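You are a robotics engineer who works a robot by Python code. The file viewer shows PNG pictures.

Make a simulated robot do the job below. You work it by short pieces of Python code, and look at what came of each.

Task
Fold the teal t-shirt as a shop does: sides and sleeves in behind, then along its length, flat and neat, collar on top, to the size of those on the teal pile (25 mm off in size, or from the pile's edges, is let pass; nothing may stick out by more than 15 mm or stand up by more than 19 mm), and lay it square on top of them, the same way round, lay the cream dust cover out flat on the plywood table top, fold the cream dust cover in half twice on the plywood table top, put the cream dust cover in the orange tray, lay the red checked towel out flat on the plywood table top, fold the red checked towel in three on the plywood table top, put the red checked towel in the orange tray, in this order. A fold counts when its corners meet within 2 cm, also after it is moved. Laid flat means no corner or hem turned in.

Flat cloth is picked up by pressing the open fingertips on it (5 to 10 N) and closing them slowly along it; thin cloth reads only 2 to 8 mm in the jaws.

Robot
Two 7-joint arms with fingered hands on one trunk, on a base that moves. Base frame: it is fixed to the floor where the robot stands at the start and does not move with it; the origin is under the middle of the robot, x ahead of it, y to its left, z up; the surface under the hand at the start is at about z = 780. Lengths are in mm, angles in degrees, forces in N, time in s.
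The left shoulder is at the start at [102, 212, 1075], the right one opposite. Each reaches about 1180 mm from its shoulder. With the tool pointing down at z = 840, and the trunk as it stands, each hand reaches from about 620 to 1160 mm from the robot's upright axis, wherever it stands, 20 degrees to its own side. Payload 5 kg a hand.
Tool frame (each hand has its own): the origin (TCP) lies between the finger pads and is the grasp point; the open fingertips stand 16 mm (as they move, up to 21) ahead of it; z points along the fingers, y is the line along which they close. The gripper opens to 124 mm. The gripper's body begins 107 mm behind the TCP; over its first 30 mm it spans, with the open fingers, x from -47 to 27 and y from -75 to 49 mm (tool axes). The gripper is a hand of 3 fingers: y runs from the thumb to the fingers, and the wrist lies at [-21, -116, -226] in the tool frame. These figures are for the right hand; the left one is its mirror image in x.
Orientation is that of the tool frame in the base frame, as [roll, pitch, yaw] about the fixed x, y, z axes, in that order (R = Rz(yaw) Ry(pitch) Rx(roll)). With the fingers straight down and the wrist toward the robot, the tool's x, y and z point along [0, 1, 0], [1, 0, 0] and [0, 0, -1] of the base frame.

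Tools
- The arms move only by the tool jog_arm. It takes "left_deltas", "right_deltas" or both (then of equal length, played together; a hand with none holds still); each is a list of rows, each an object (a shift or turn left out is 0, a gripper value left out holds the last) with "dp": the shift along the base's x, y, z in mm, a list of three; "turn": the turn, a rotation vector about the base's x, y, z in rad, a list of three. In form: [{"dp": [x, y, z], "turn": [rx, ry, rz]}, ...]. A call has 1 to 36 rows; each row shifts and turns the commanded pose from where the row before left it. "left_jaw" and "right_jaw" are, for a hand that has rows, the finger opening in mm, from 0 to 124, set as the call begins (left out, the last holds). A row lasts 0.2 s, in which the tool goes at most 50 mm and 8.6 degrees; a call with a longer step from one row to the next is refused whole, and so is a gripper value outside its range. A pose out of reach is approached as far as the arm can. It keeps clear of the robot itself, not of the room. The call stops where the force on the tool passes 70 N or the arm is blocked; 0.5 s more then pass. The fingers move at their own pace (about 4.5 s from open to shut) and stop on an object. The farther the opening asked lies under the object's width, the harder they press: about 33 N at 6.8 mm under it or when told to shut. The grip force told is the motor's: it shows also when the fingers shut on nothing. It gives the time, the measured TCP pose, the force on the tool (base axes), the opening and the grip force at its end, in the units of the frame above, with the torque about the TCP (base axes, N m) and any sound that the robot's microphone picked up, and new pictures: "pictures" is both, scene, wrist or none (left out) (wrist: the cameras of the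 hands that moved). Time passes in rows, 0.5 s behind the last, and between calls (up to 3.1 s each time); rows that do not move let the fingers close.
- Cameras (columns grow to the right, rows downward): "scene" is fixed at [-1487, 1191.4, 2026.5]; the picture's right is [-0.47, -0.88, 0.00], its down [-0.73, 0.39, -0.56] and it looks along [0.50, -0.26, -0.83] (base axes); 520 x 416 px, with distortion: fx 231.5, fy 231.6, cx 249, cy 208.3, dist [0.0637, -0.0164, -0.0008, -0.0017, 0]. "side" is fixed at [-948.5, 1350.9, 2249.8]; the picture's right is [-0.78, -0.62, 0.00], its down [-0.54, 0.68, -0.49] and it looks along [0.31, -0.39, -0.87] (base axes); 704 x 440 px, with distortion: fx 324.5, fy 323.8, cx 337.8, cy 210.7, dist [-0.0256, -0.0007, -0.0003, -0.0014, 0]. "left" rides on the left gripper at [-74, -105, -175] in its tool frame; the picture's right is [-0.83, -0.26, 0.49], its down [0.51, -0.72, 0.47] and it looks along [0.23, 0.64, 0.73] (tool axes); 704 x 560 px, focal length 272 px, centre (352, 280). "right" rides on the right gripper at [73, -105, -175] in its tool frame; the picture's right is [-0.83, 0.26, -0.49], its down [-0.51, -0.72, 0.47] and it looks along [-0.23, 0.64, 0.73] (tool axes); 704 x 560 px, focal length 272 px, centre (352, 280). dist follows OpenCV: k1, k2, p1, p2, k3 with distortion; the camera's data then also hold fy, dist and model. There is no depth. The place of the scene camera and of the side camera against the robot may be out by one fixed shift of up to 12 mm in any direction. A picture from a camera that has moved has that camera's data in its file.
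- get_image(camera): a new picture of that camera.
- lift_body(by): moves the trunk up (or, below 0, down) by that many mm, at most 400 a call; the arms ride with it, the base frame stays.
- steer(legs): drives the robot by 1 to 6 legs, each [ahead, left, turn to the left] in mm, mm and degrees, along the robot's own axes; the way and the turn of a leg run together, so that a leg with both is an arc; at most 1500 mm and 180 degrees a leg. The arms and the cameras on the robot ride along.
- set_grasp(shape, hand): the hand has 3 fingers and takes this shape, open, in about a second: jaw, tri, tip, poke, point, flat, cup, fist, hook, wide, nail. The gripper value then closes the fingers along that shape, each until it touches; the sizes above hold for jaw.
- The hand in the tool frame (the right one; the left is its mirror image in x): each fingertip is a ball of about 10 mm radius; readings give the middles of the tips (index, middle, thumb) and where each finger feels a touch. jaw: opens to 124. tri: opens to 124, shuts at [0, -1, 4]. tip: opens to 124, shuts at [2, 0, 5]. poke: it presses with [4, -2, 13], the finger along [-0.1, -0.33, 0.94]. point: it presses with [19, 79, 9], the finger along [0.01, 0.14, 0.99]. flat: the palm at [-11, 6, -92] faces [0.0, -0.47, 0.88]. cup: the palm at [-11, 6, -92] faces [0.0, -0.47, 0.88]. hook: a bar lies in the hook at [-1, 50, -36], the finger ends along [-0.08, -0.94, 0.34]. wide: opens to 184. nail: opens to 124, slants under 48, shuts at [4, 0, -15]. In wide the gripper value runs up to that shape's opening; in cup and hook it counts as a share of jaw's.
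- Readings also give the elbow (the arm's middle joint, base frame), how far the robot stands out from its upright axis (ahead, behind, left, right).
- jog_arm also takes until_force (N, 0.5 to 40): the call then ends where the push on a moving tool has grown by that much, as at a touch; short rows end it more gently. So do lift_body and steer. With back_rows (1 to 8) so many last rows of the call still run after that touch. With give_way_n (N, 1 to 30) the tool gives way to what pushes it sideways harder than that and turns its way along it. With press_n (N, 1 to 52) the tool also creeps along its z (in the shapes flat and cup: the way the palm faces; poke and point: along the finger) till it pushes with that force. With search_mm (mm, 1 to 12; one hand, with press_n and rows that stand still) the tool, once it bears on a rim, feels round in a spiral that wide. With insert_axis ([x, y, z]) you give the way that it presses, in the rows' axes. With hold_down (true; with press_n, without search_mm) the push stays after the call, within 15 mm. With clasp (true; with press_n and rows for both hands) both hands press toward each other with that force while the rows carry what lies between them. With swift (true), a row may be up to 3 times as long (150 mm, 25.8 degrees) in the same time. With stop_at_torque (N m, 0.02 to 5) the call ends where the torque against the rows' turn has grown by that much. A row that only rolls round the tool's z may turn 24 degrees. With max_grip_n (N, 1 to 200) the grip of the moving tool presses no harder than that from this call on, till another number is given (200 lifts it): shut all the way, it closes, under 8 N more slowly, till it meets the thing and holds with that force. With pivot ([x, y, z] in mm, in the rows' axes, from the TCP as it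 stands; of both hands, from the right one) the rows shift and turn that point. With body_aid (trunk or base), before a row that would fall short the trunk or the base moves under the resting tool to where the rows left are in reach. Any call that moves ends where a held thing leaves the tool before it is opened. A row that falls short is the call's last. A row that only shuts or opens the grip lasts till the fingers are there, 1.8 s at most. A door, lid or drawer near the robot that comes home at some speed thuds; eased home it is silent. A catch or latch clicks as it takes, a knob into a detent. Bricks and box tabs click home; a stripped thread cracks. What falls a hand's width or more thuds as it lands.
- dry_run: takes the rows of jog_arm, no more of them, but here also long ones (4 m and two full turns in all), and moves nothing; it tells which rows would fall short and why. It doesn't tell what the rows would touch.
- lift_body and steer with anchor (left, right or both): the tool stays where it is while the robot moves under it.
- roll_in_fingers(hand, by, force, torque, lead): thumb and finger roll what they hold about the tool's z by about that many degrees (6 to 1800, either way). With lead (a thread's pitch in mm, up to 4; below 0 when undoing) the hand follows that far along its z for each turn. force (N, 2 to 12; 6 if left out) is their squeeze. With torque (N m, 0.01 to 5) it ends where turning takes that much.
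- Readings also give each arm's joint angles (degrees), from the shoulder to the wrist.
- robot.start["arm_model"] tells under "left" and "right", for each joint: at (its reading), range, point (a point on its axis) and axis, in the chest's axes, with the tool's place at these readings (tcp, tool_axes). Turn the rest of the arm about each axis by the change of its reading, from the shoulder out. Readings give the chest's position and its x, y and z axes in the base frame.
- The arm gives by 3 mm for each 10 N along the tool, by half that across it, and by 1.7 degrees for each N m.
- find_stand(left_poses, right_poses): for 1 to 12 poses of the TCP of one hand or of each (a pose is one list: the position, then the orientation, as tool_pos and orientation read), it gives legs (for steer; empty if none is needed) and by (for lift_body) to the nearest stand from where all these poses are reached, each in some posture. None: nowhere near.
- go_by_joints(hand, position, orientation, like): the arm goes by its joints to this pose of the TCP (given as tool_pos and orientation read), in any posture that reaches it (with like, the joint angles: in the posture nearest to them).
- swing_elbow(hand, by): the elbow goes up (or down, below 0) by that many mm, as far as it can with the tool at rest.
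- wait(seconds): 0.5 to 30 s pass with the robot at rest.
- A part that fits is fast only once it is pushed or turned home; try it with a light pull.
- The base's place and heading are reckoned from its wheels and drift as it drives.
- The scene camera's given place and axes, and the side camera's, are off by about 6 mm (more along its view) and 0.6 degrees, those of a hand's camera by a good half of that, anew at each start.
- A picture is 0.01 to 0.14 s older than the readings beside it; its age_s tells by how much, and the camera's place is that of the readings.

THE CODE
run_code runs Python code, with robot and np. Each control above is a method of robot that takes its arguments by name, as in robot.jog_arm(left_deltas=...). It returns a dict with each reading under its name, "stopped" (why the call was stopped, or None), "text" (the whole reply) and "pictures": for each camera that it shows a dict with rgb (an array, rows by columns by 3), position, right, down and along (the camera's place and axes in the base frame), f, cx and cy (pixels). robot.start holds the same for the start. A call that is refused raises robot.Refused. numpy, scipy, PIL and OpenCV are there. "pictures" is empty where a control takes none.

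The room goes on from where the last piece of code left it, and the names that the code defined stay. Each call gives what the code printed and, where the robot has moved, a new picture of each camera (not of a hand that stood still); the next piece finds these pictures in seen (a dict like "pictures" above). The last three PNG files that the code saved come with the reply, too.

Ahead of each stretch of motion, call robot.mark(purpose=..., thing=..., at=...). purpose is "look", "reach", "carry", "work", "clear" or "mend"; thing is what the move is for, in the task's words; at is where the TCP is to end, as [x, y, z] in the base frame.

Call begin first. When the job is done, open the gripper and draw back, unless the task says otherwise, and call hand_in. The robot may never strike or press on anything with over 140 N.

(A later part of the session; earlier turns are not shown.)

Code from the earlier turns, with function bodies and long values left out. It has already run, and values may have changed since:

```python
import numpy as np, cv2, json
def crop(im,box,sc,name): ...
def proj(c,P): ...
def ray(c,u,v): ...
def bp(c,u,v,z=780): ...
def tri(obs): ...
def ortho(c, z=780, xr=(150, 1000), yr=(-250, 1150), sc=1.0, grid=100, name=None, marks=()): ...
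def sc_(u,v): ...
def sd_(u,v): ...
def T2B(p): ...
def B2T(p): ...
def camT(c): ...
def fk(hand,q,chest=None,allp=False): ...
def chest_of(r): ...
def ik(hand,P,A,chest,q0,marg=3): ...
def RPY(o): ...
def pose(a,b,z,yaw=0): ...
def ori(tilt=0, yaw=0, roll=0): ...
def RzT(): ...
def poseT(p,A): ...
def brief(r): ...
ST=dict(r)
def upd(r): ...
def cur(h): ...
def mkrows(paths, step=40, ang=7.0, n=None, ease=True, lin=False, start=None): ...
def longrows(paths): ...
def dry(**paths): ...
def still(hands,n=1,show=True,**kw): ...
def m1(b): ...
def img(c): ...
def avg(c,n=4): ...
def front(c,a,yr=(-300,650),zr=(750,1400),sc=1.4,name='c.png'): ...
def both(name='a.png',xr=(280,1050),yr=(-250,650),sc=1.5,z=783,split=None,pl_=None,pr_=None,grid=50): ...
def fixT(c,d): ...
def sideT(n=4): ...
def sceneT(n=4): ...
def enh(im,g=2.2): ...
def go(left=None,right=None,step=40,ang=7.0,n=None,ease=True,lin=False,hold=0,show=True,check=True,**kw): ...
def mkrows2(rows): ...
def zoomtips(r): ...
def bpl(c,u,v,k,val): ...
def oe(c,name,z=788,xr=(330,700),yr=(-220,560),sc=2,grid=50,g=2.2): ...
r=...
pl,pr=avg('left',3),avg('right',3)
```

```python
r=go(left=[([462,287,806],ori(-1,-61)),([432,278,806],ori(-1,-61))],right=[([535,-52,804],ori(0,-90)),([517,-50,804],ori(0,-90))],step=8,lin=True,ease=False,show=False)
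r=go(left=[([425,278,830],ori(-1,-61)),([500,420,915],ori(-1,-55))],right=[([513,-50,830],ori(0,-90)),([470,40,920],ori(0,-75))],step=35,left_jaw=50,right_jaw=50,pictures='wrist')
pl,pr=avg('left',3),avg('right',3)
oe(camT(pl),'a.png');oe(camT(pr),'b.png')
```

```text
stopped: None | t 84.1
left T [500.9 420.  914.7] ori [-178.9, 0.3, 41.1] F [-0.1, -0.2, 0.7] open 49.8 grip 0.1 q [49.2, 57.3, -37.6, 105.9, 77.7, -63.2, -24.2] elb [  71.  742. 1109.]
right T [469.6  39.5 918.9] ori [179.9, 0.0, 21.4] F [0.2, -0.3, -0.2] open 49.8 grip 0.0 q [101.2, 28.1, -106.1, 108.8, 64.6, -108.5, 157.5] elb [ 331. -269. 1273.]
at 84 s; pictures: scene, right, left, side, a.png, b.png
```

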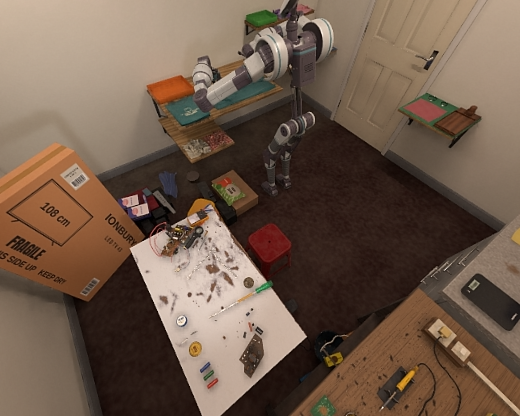

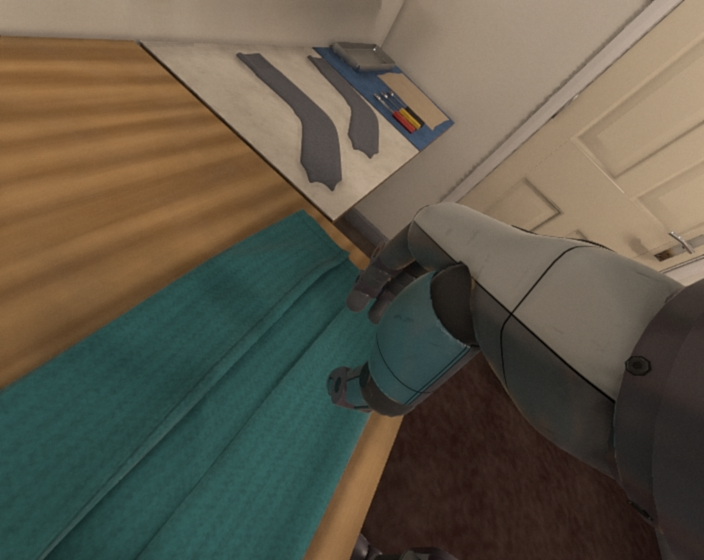

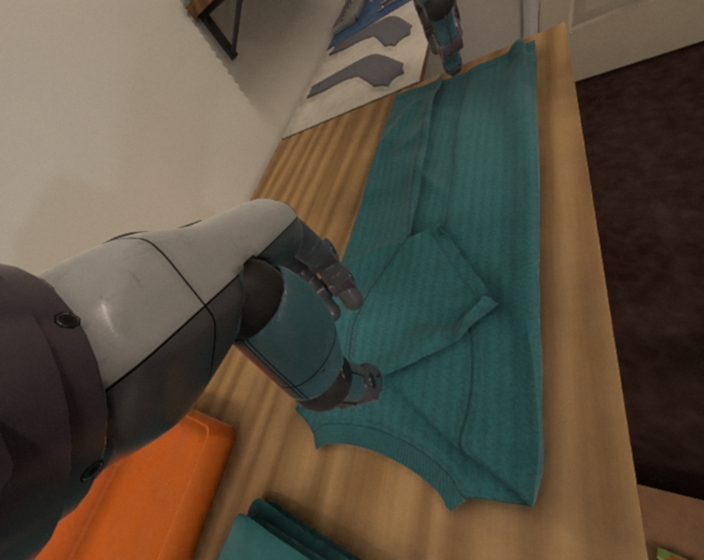

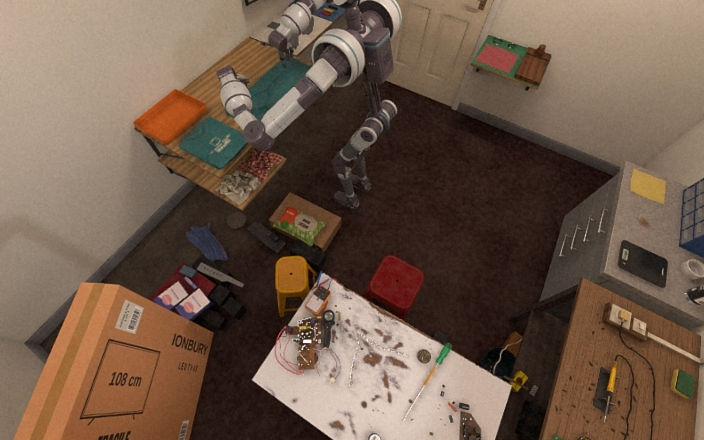

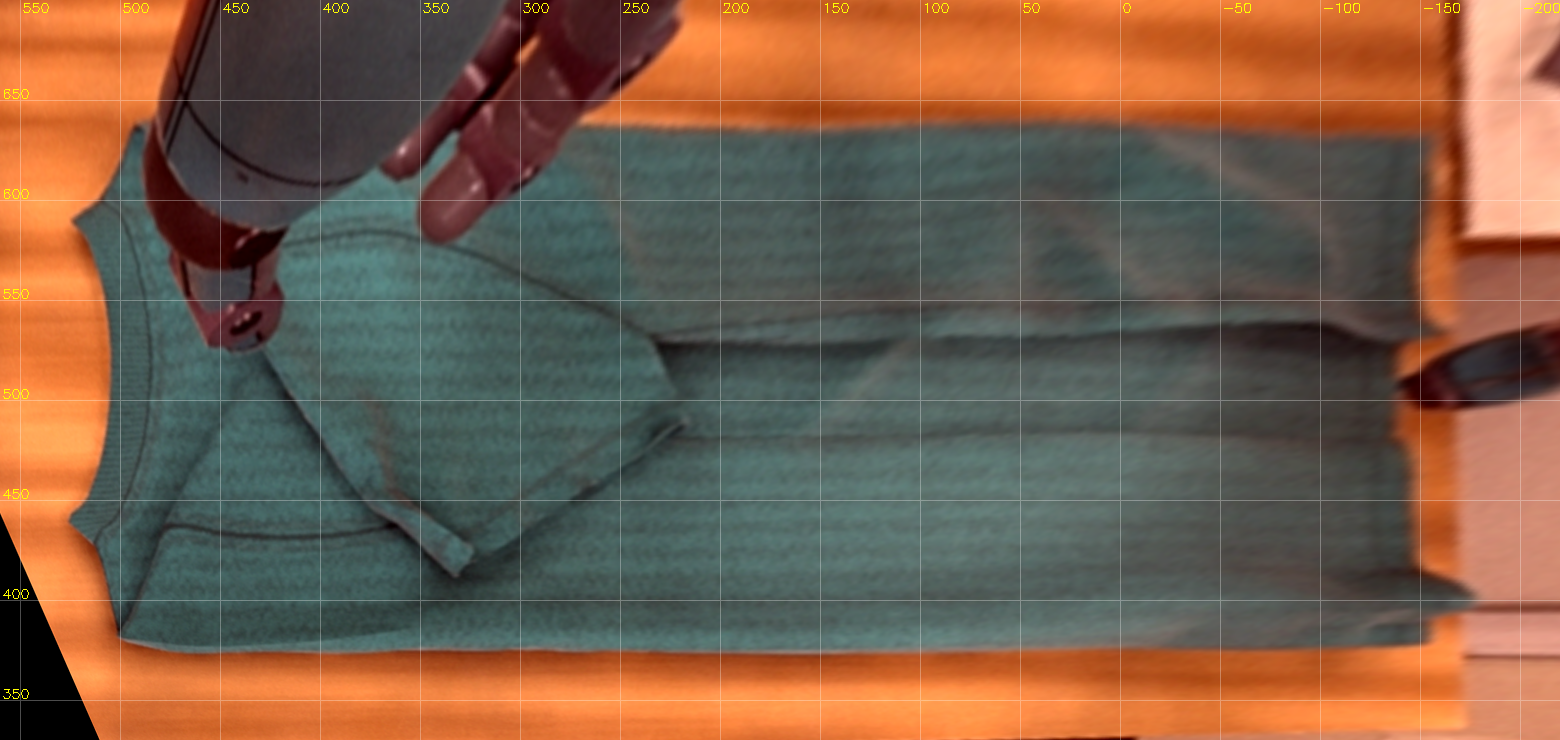

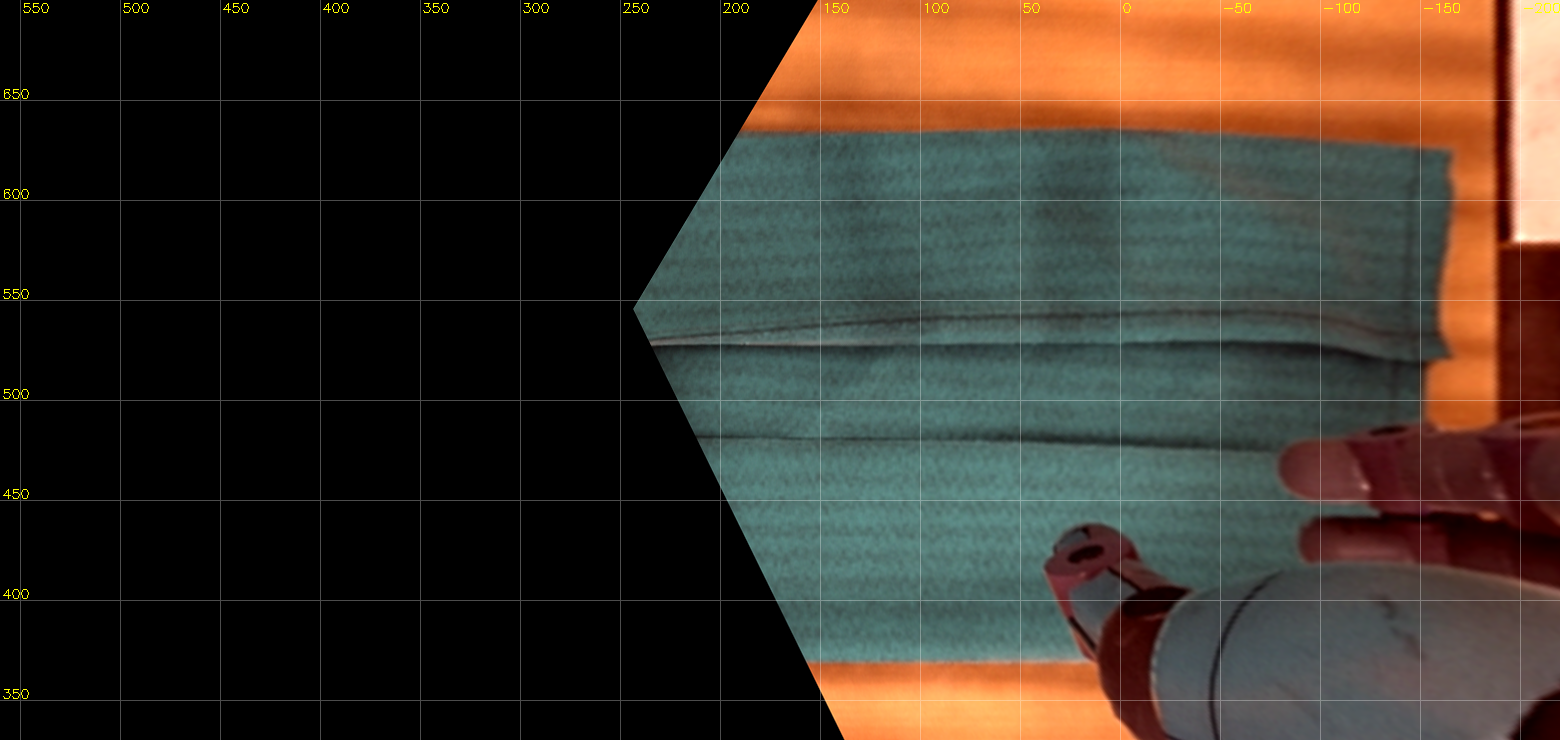

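```python
def arc(b0,b1,z0=800,z1=815,k=0.8,n=6):
    m=(b0+b1)/2; R_=(b0-b1)/2
    return [(m+R_*np.cos(f), z0+(z1-z0)*f/np.pi+k*R_*np.sin(f), f/np.pi) for f in np.linspace(0,np.pi,n+1)[1:]]
def m3(aN,aF,tN=35,tF=-35):
    Rr=[([420,300,920],ori(0,10)),([aN,470,860],ori(0,90)),([aN,470,800],ori(0,90))]+[([aN,b,z],ori(tN*u**1.5,90)) for b,z,u in arc(470,-120)]
    Ll=[([580,460,920],ori(0,-75)),([aF,470,860],ori(0,-90)),([aF,470,800],ori(0,-90))]+[([aF,b,z],ori(tF*u**1.5,-90)) for b,z,u in arc(470,-120)]
    return dict(left=Ll,right=Rr)
dry(**m3(398,612))
print(ST['robot x, y, heading'],ST['chest position'])
```

```text
left hand would fall short: row 9 (row 9: joint 2 at its end (1 is at the shoulder); short by 11.0 mm and 1.0 degrees; the last pose is in reach with the trunk moved by -200.0 mm; with body_aid the robot looks for a place from which the rows are in reach)
left fingertips at the last pose, as now bent (base frame): [[616.0, -77.0, 791.0], [639.0, -75.0, 791.0], [617.0, -21.0, 833.0]]
right fingertips at the last pose, as now bent (base frame): [[398.0, -45.0, 832.0], [422.0, -42.0, 832.0], [412.0, -103.0, 793.0]]
[-151.4, 119.9, 5.9] [-135.4, 125.2, 1335.3]
at 84 s; pictures: scene, side
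```

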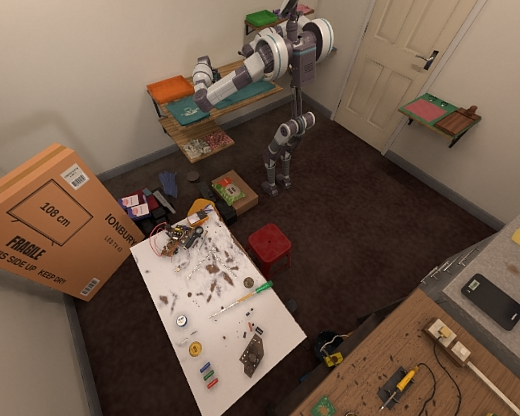

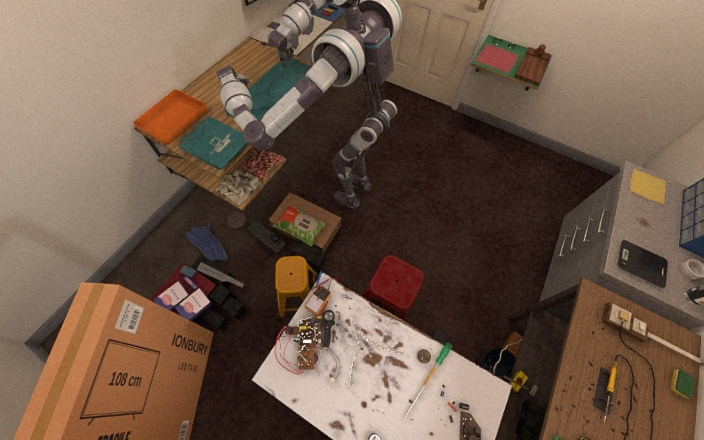

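```python
for tF in(-28,-22,-15):
    print(tF); dry(**m3(398,612,35,tF))
```

```text
-28
every row is in reach
left fingertips at the last pose, as now bent (base frame): [[616.0, -80.0, 795.0], [640.0, -78.0, 794.0], [617.0, -20.0, 829.0]]
right fingertips at the last pose, as now bent (base frame): [[398.0, -45.0, 832.0], [422.0, -42.0, 832.0], [412.0, -103.0, 793.0]]
-22
every row is in reach
left fingertips at the last pose, as now bent (base frame): [[616.0, -82.0, 798.0], [640.0, -80.0, 797.0], [617.0, -18.0, 825.0]]
right fingertips at the last pose, as now bent (base frame): [[398.0, -45.0, 832.0], [422.0, -42.0, 832.0], [412.0, -103.0, 793.0]]
-15
every row is in reach
left fingertips at the last pose, as now bent (base frame): [[616.0, -84.0, 801.0], [640.0, -82.0, 801.0], [617.0, -17.0, 821.0]]
right fingertips at the last pose, as now bent (base frame): [[398.0, -45.0, 832.0], [422.0, -42.0, 832.0], [412.0, -103.0, 793.0]]
at 84 s; pictures: scene, side
```

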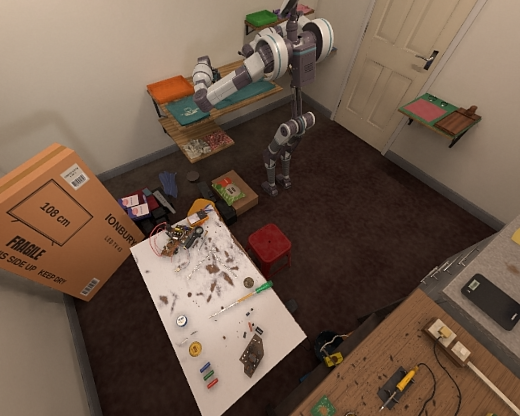

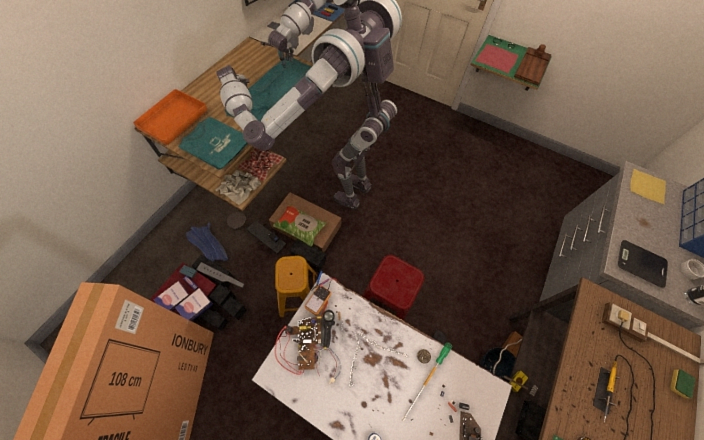

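```python
robot.mark(purpose='reach',thing='teal t-shirt',at=list(T2B([612,470,800])))
r=go(left=[([580,460,920],ori(0,-75)),([612,472,865],ori(-1,-90))],right=[([420,300,920],ori(0,10)),([399,472,865],ori(0,90))],step=40,ang=8,left_jaw=38,right_jaw=38,pictures='wrist')
pl,pr=avg('left',3),avg('right',3)
oe(camT(pl),'a.png',z=784,yr=(250,650),sc=2.5);oe(camT(pr),'b.png',z=784,yr=(250,650),sc=2.5)
oe(camT(pr),'c.png',z=820,xr=(280,720),yr=(520,950),sc=2.5)
```

```text
stopped: None | t 89.3
left T [612.2 472.7 865.5] ori [-178.8, -0.6, 6.2] F [0.1, 0.0, 0.4] open 36.3 grip 0.0 q [65.1, 41.8, -42.5, 67.9, 91.1, -83.9, -78.9] elb [ 194.  652. 1097.]
right T [399.  472.3 866.3] ori [-179.9, 0.2, -174.2] F [0.0, 0.0, 0.1] open 38.1 grip 0.1 q [102.5, 0.5, -113.8, 87.4, 86.6, -29.1, -1.5] elb [ 374.  -45. 1274.]
at 89 s; pictures: scene, right, left, side, a.png, b.png, c.png
```

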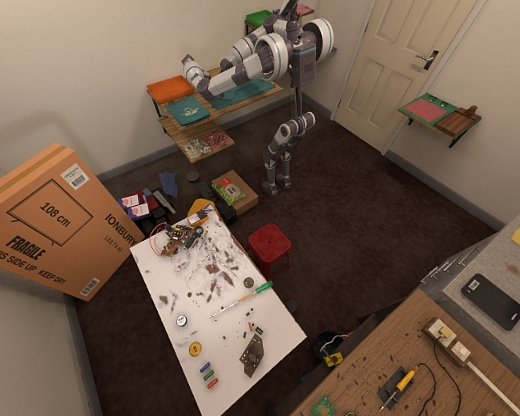

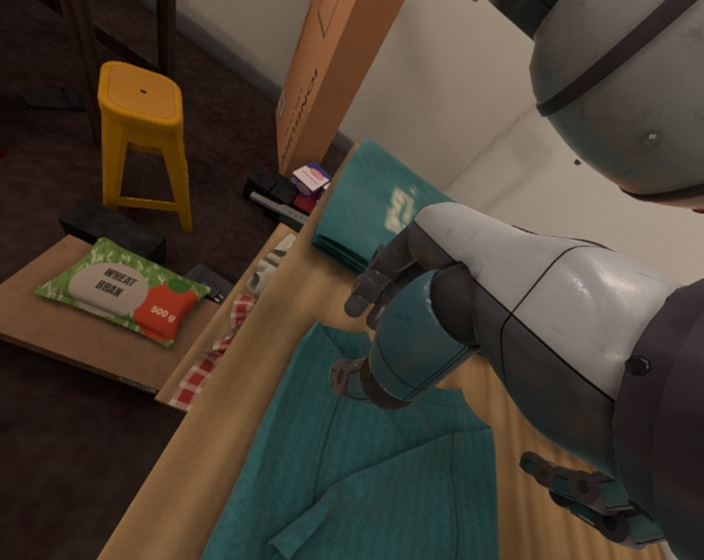

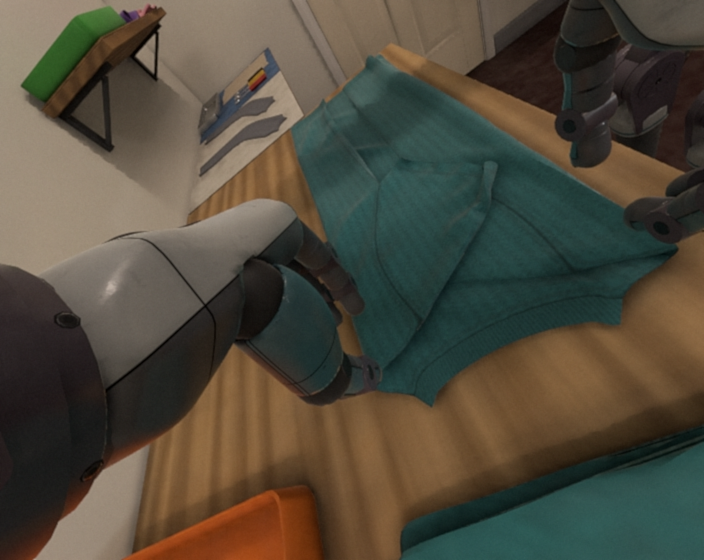

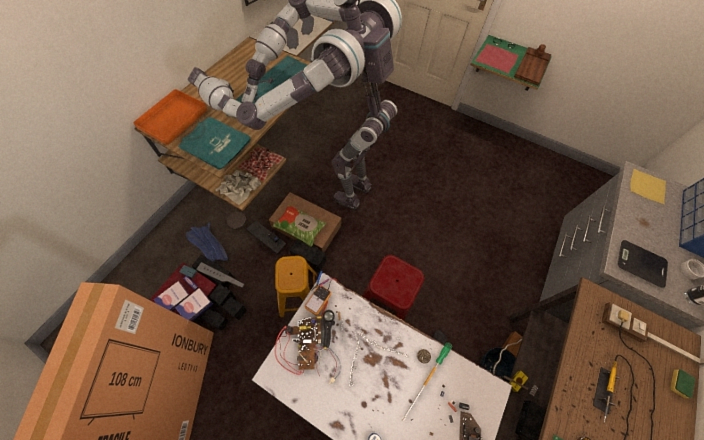

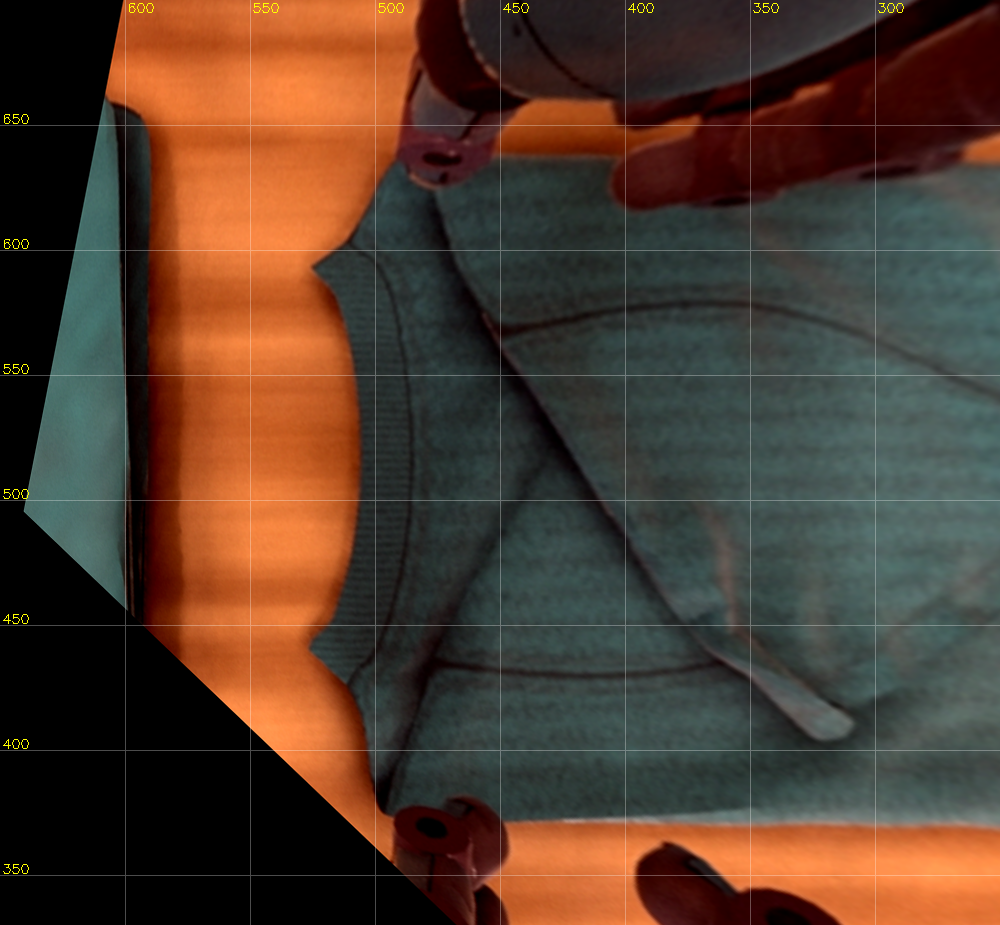

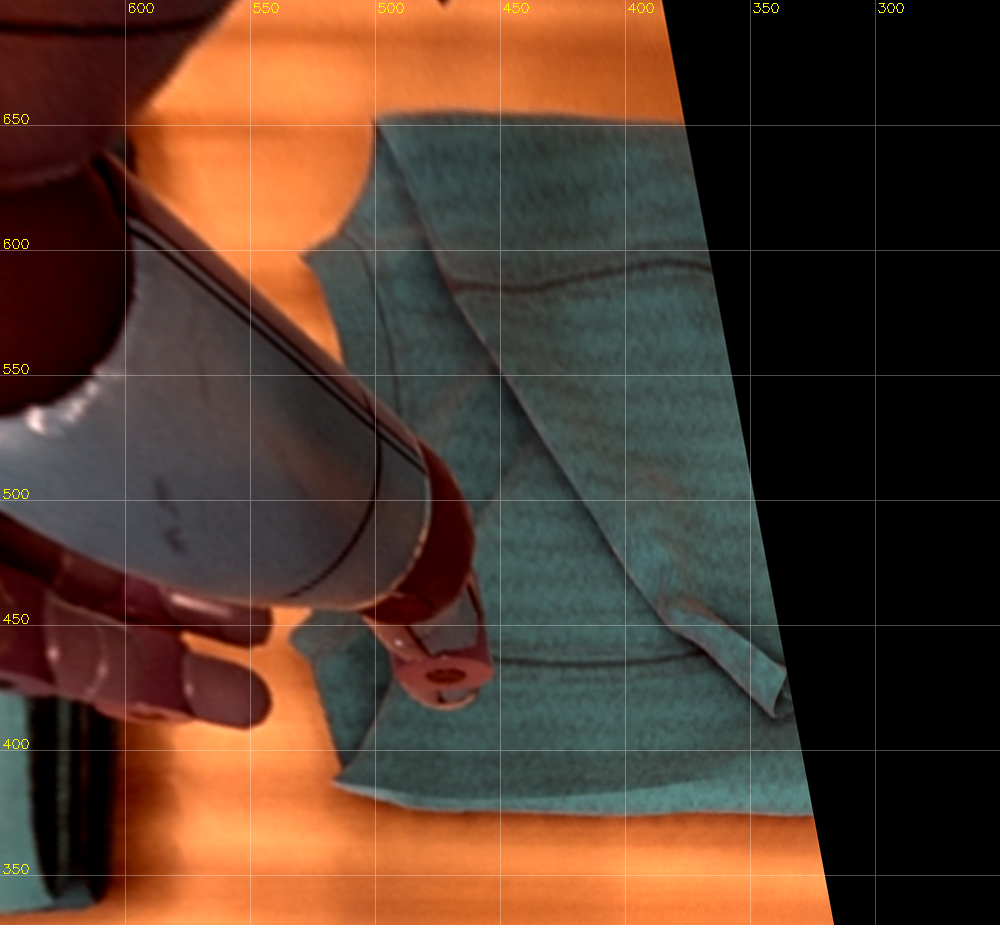

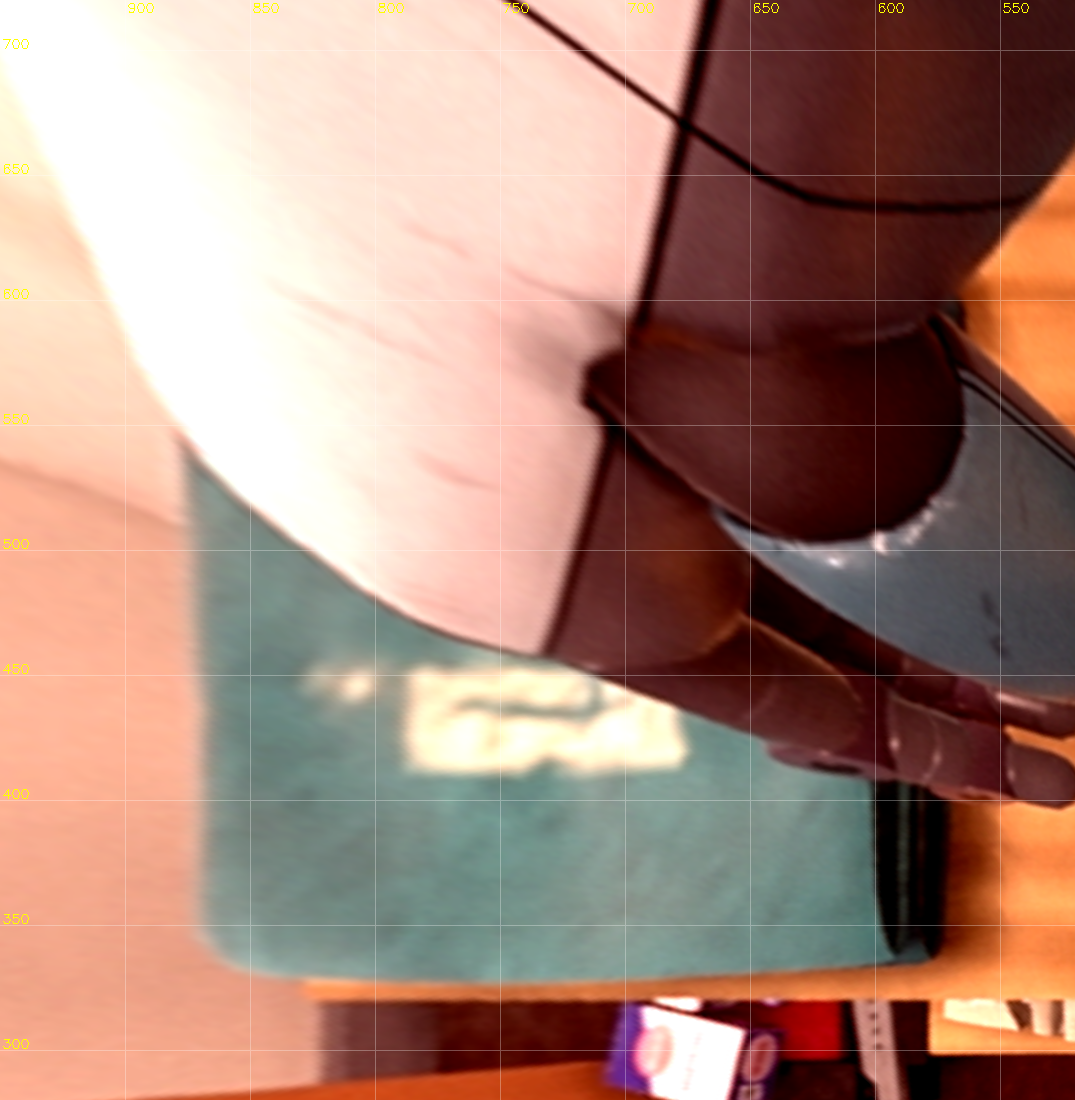

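```python
r=go(left=[([616,468,805],ori(-1,-90))],right=[([399,474,807],ori(0,90))],step=20,show=False)
r=still(['left','right'],7,press_n=7)
print(r['left_wrist_torque'],r['right_wrist_torque'])
robot.mark(purpose='work',thing='teal t-shirt',at=list(T2B([616,-120,815])))
r=still(['left','right'],9,press_n=7,left_jaw=0,right_jaw=0,pictures='wrist')
zoomtips(r)
```

```text
stopped: None | t 92.5
left T [615.1 467.3 798.8] ori [-179.3, 0.1, 6.1] F [-0.4, -0.3, 7.6] open 36.9 grip 0.1 q [63.4, 38.1, -43.1, 60.5, 89.9, -81.4, -84.5] elb [ 200.  626. 1075.]
right T [399.1 473.6 801.4] ori [180.0, 0.0, -173.3] F [1.0, -0.4, 7.5] open 37.5 grip 0.1 q [96.9, -1.0, -115.5, 81.9, 86.9, -26.9, -7.0] elb [ 366.  -33. 1226.]
[-0.2, 0.02, -0.02] [0.01, 0.02, 0.0]
stopped: None | t 96.3
left T [615.4 467.1 799.2] ori [-179.1, 0.0, 6.2] F [1.1, -1.4, 6.7] open 0.0 grip 33.6 q [63.4, 38.1, -43.1, 60.7, 89.8, -81.3, -84.3] elb [ 200.  626. 1075.]
right T [399.3 473.3 801.3] ori [-179.9, 0.1, -173.2] F [0.3, -0.5, 7.3] open 0.0 grip 32.8 q [96.8, -1.0, -115.5, 81.9, 86.9, -27.1, -7.0] elb [ 366.  -33. 1226.]
at 96 s; pictures: scene, right, left, side, zl.png, zr.png
```

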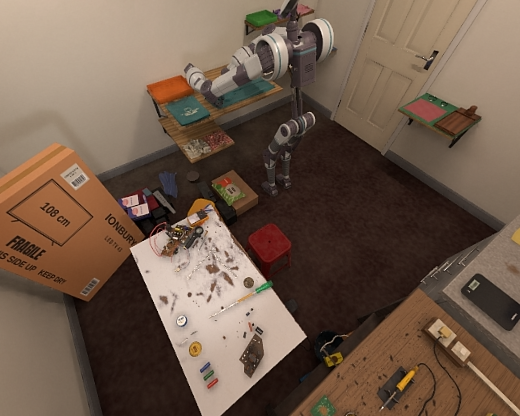

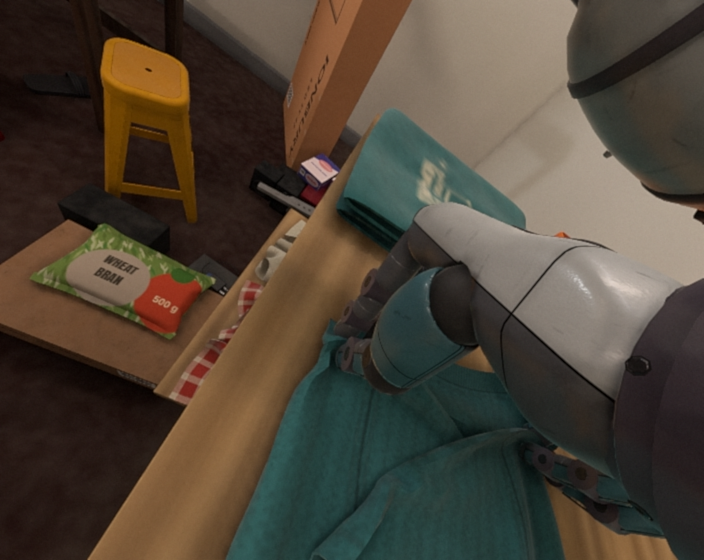

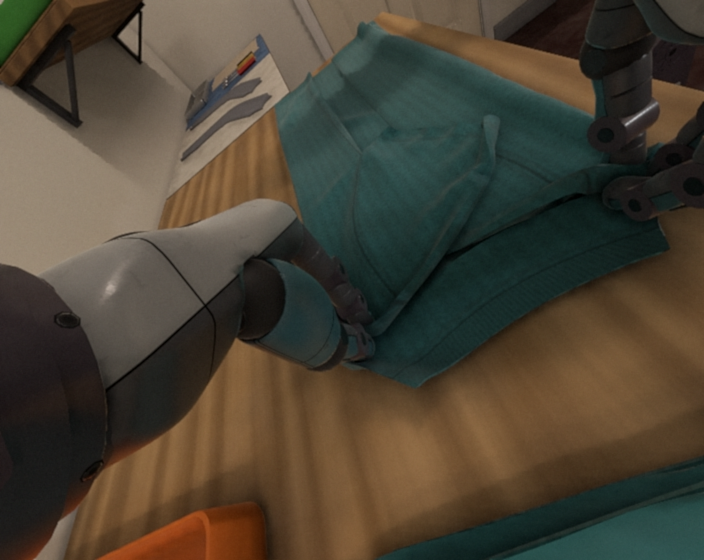

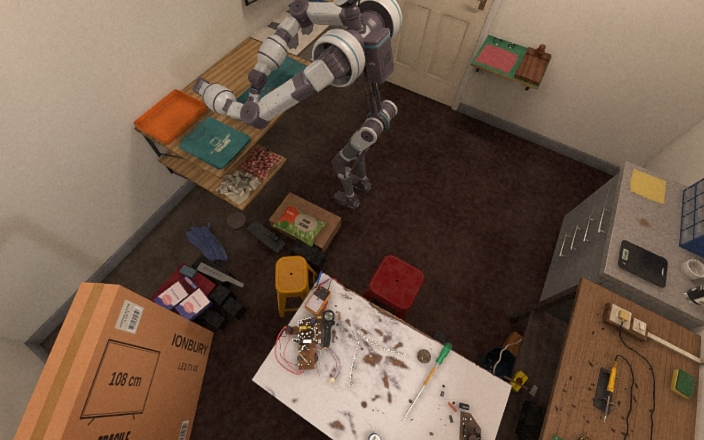

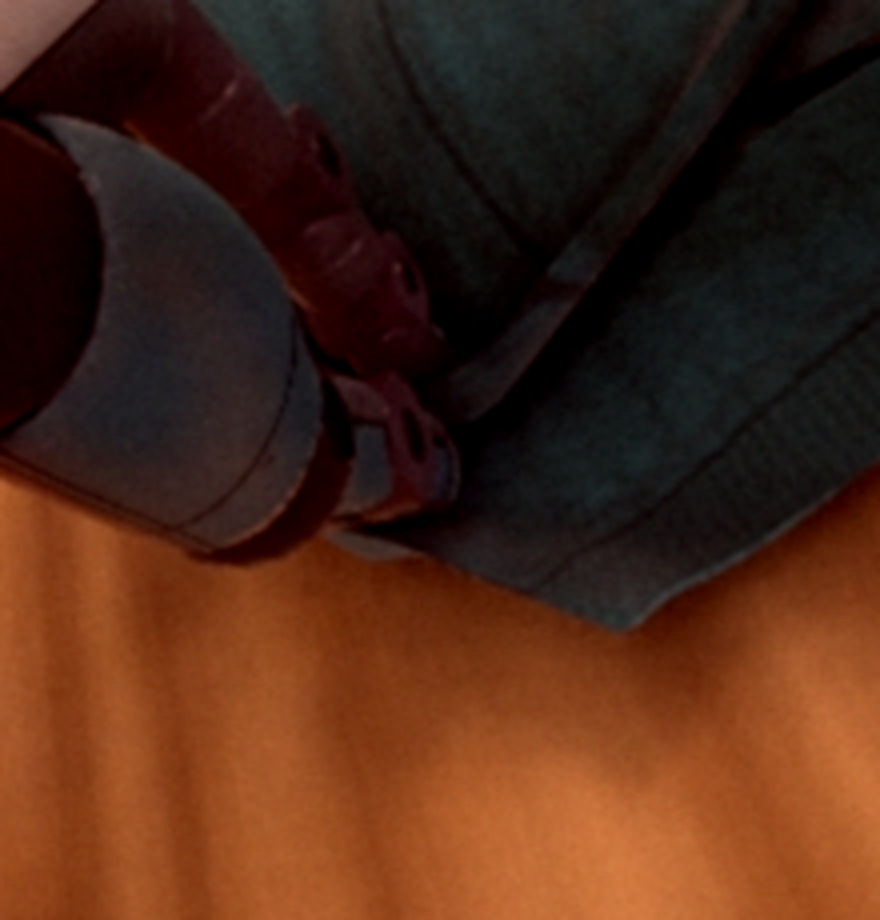

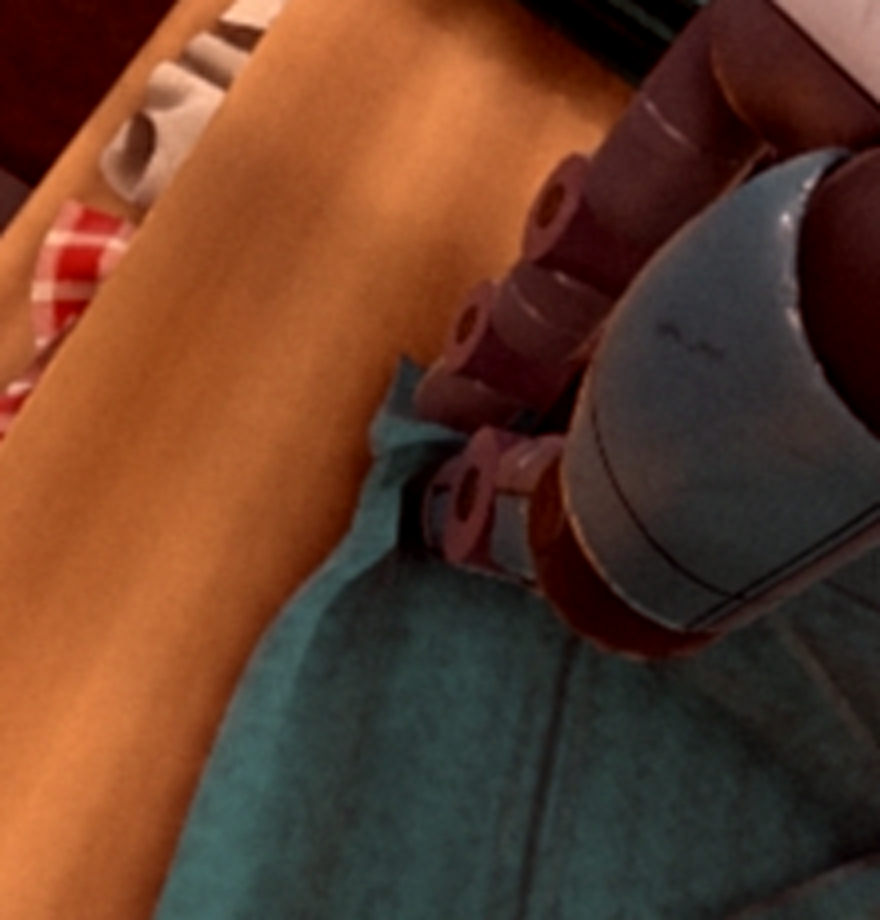

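```python
r=go(left=[([616,464,828],ori(-1,-90)),([616,445,885],ori(-1,-90))],right=[([399,470,830],ori(0,90)),([399,451,887],ori(0,90))],step=20,pictures='wrist')
zoomtips(r)
```

```text
stopped: None | t 98.2
left T [616.5 445.1 881.2] ori [-178.9, 0.1, 6.7] F [0.2, 0.1, 0.0] open 0.0 grip 32.9 q [65.7, 40.2, -41.8, 69.4, 89.8, -84.9, -75.1] elb [ 203.  641. 1096.]
right T [399.3 451.2 883.8] ori [179.8, -0.3, -173.7] F [0.5, 0.0, -0.5] open 0.0 grip 33.2 q [103.7, 3.5, -113.0, 90.6, 88.1, -29.8, -3.0] elb [ 376.  -70. 1285.]
at 99 s; pictures: scene, right, left, side, zl.png, zr.png
```

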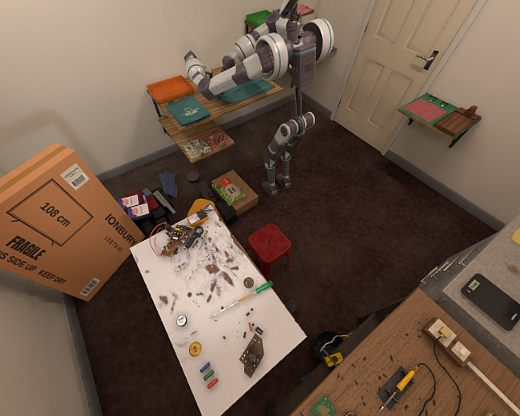

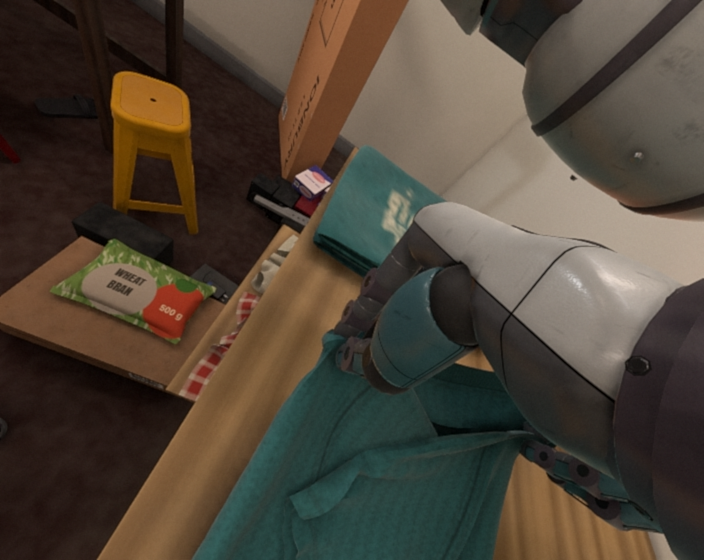

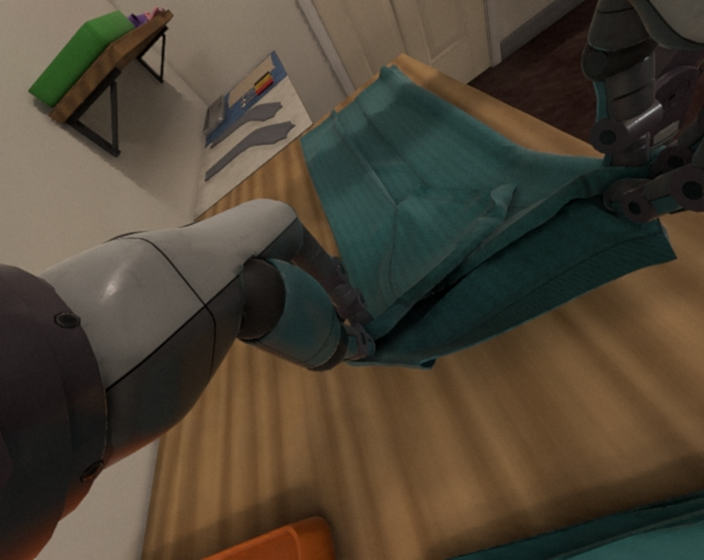

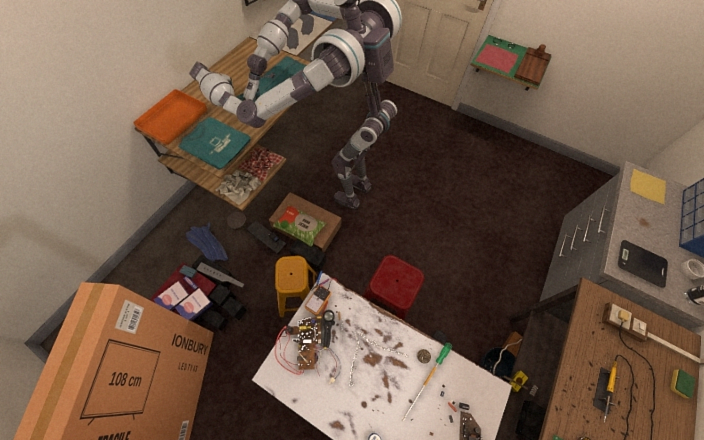

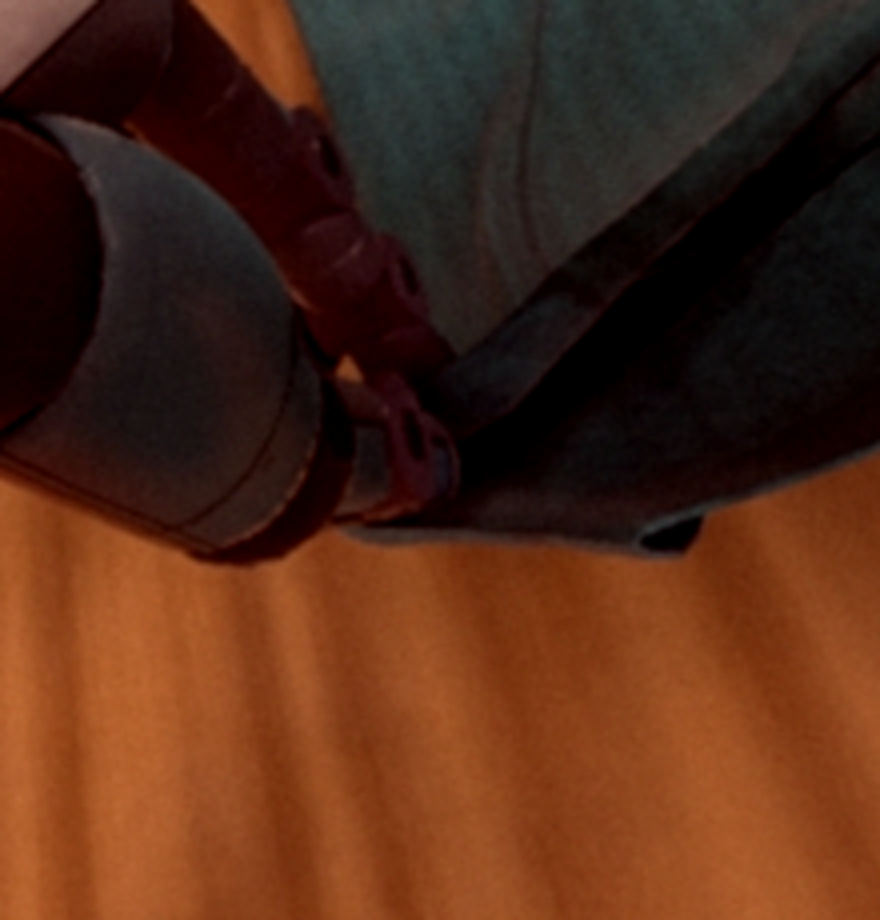

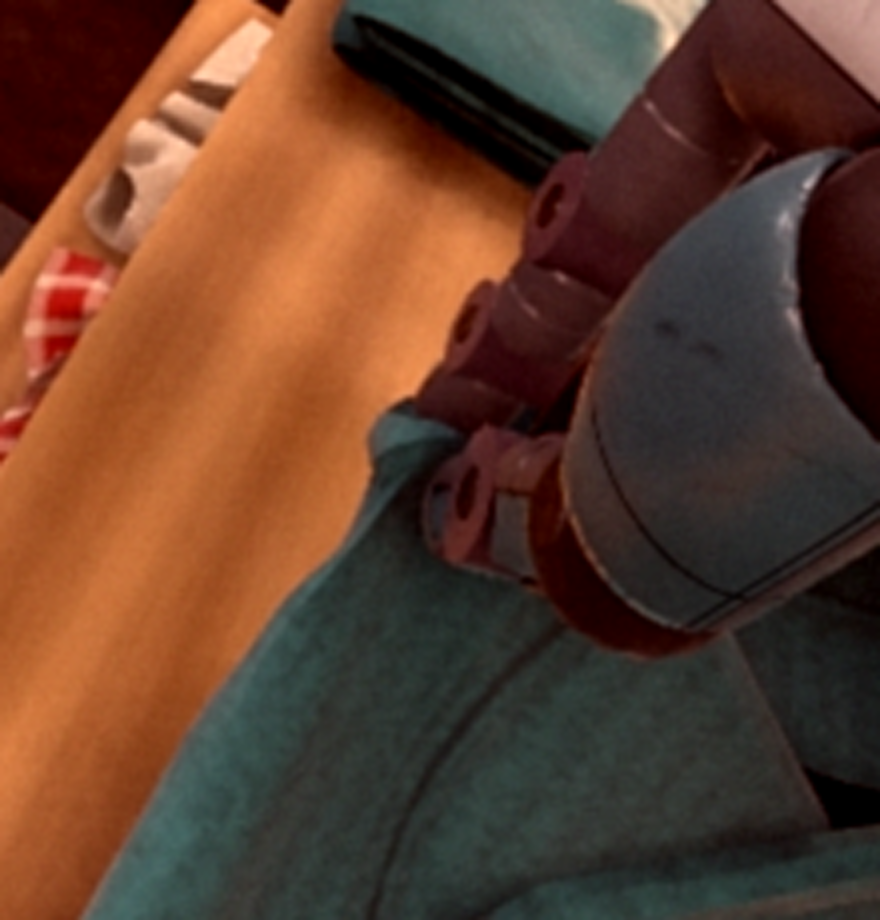

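```python
pts=[(340,160,0),(235,252,0),(165,276,0.1),(100,240,0.25),(0,152,0.55),(-75,76,0.85),(-100,45,1)]
r=go(left=[([616,b-2,797+h],ori(-1-21*u,-90)) for b,h,u in pts],right=[([399,b+2,799+h],ori(32*u,90)) for b,h,u in pts],step=24,pictures='wrist')
pl,pr=avg('left',3),avg('right',3)
oe(camT(pl),'a.png',z=790,yr=(-250,300),sc=2.2);oe(camT(pr),'b.png',z=790,yr=(-250,300),sc=2.2);oe(sideT(6),'c.png',z=795,yr=(-250,300),sc=2.2)
```

```text
stopped: None | t 105.6
left T [ 615.3 -101.3  841.4] ori [-158.2, 0.2, 6.2] F [0.5, 0.0, 0.2] open 0.0 grip 33.1 q [85.9, -9.3, -80.6, 41.4, 76.8, -71.1, -41.9] elb [ 335.  237. 1166.]
right T [398.9 -98.1 844.2] ori [148.2, 0.2, -173.9] F [1.5, 2.5, 0.6] open 0.0 grip 33.3 q [65.2, 65.8, -79.7, 94.8, 152.1, -52.6, -107.8] elb [  70. -494. 1182.]
at 106 s; pictures: scene, right, left, side, a.png, b.png, c.png
```

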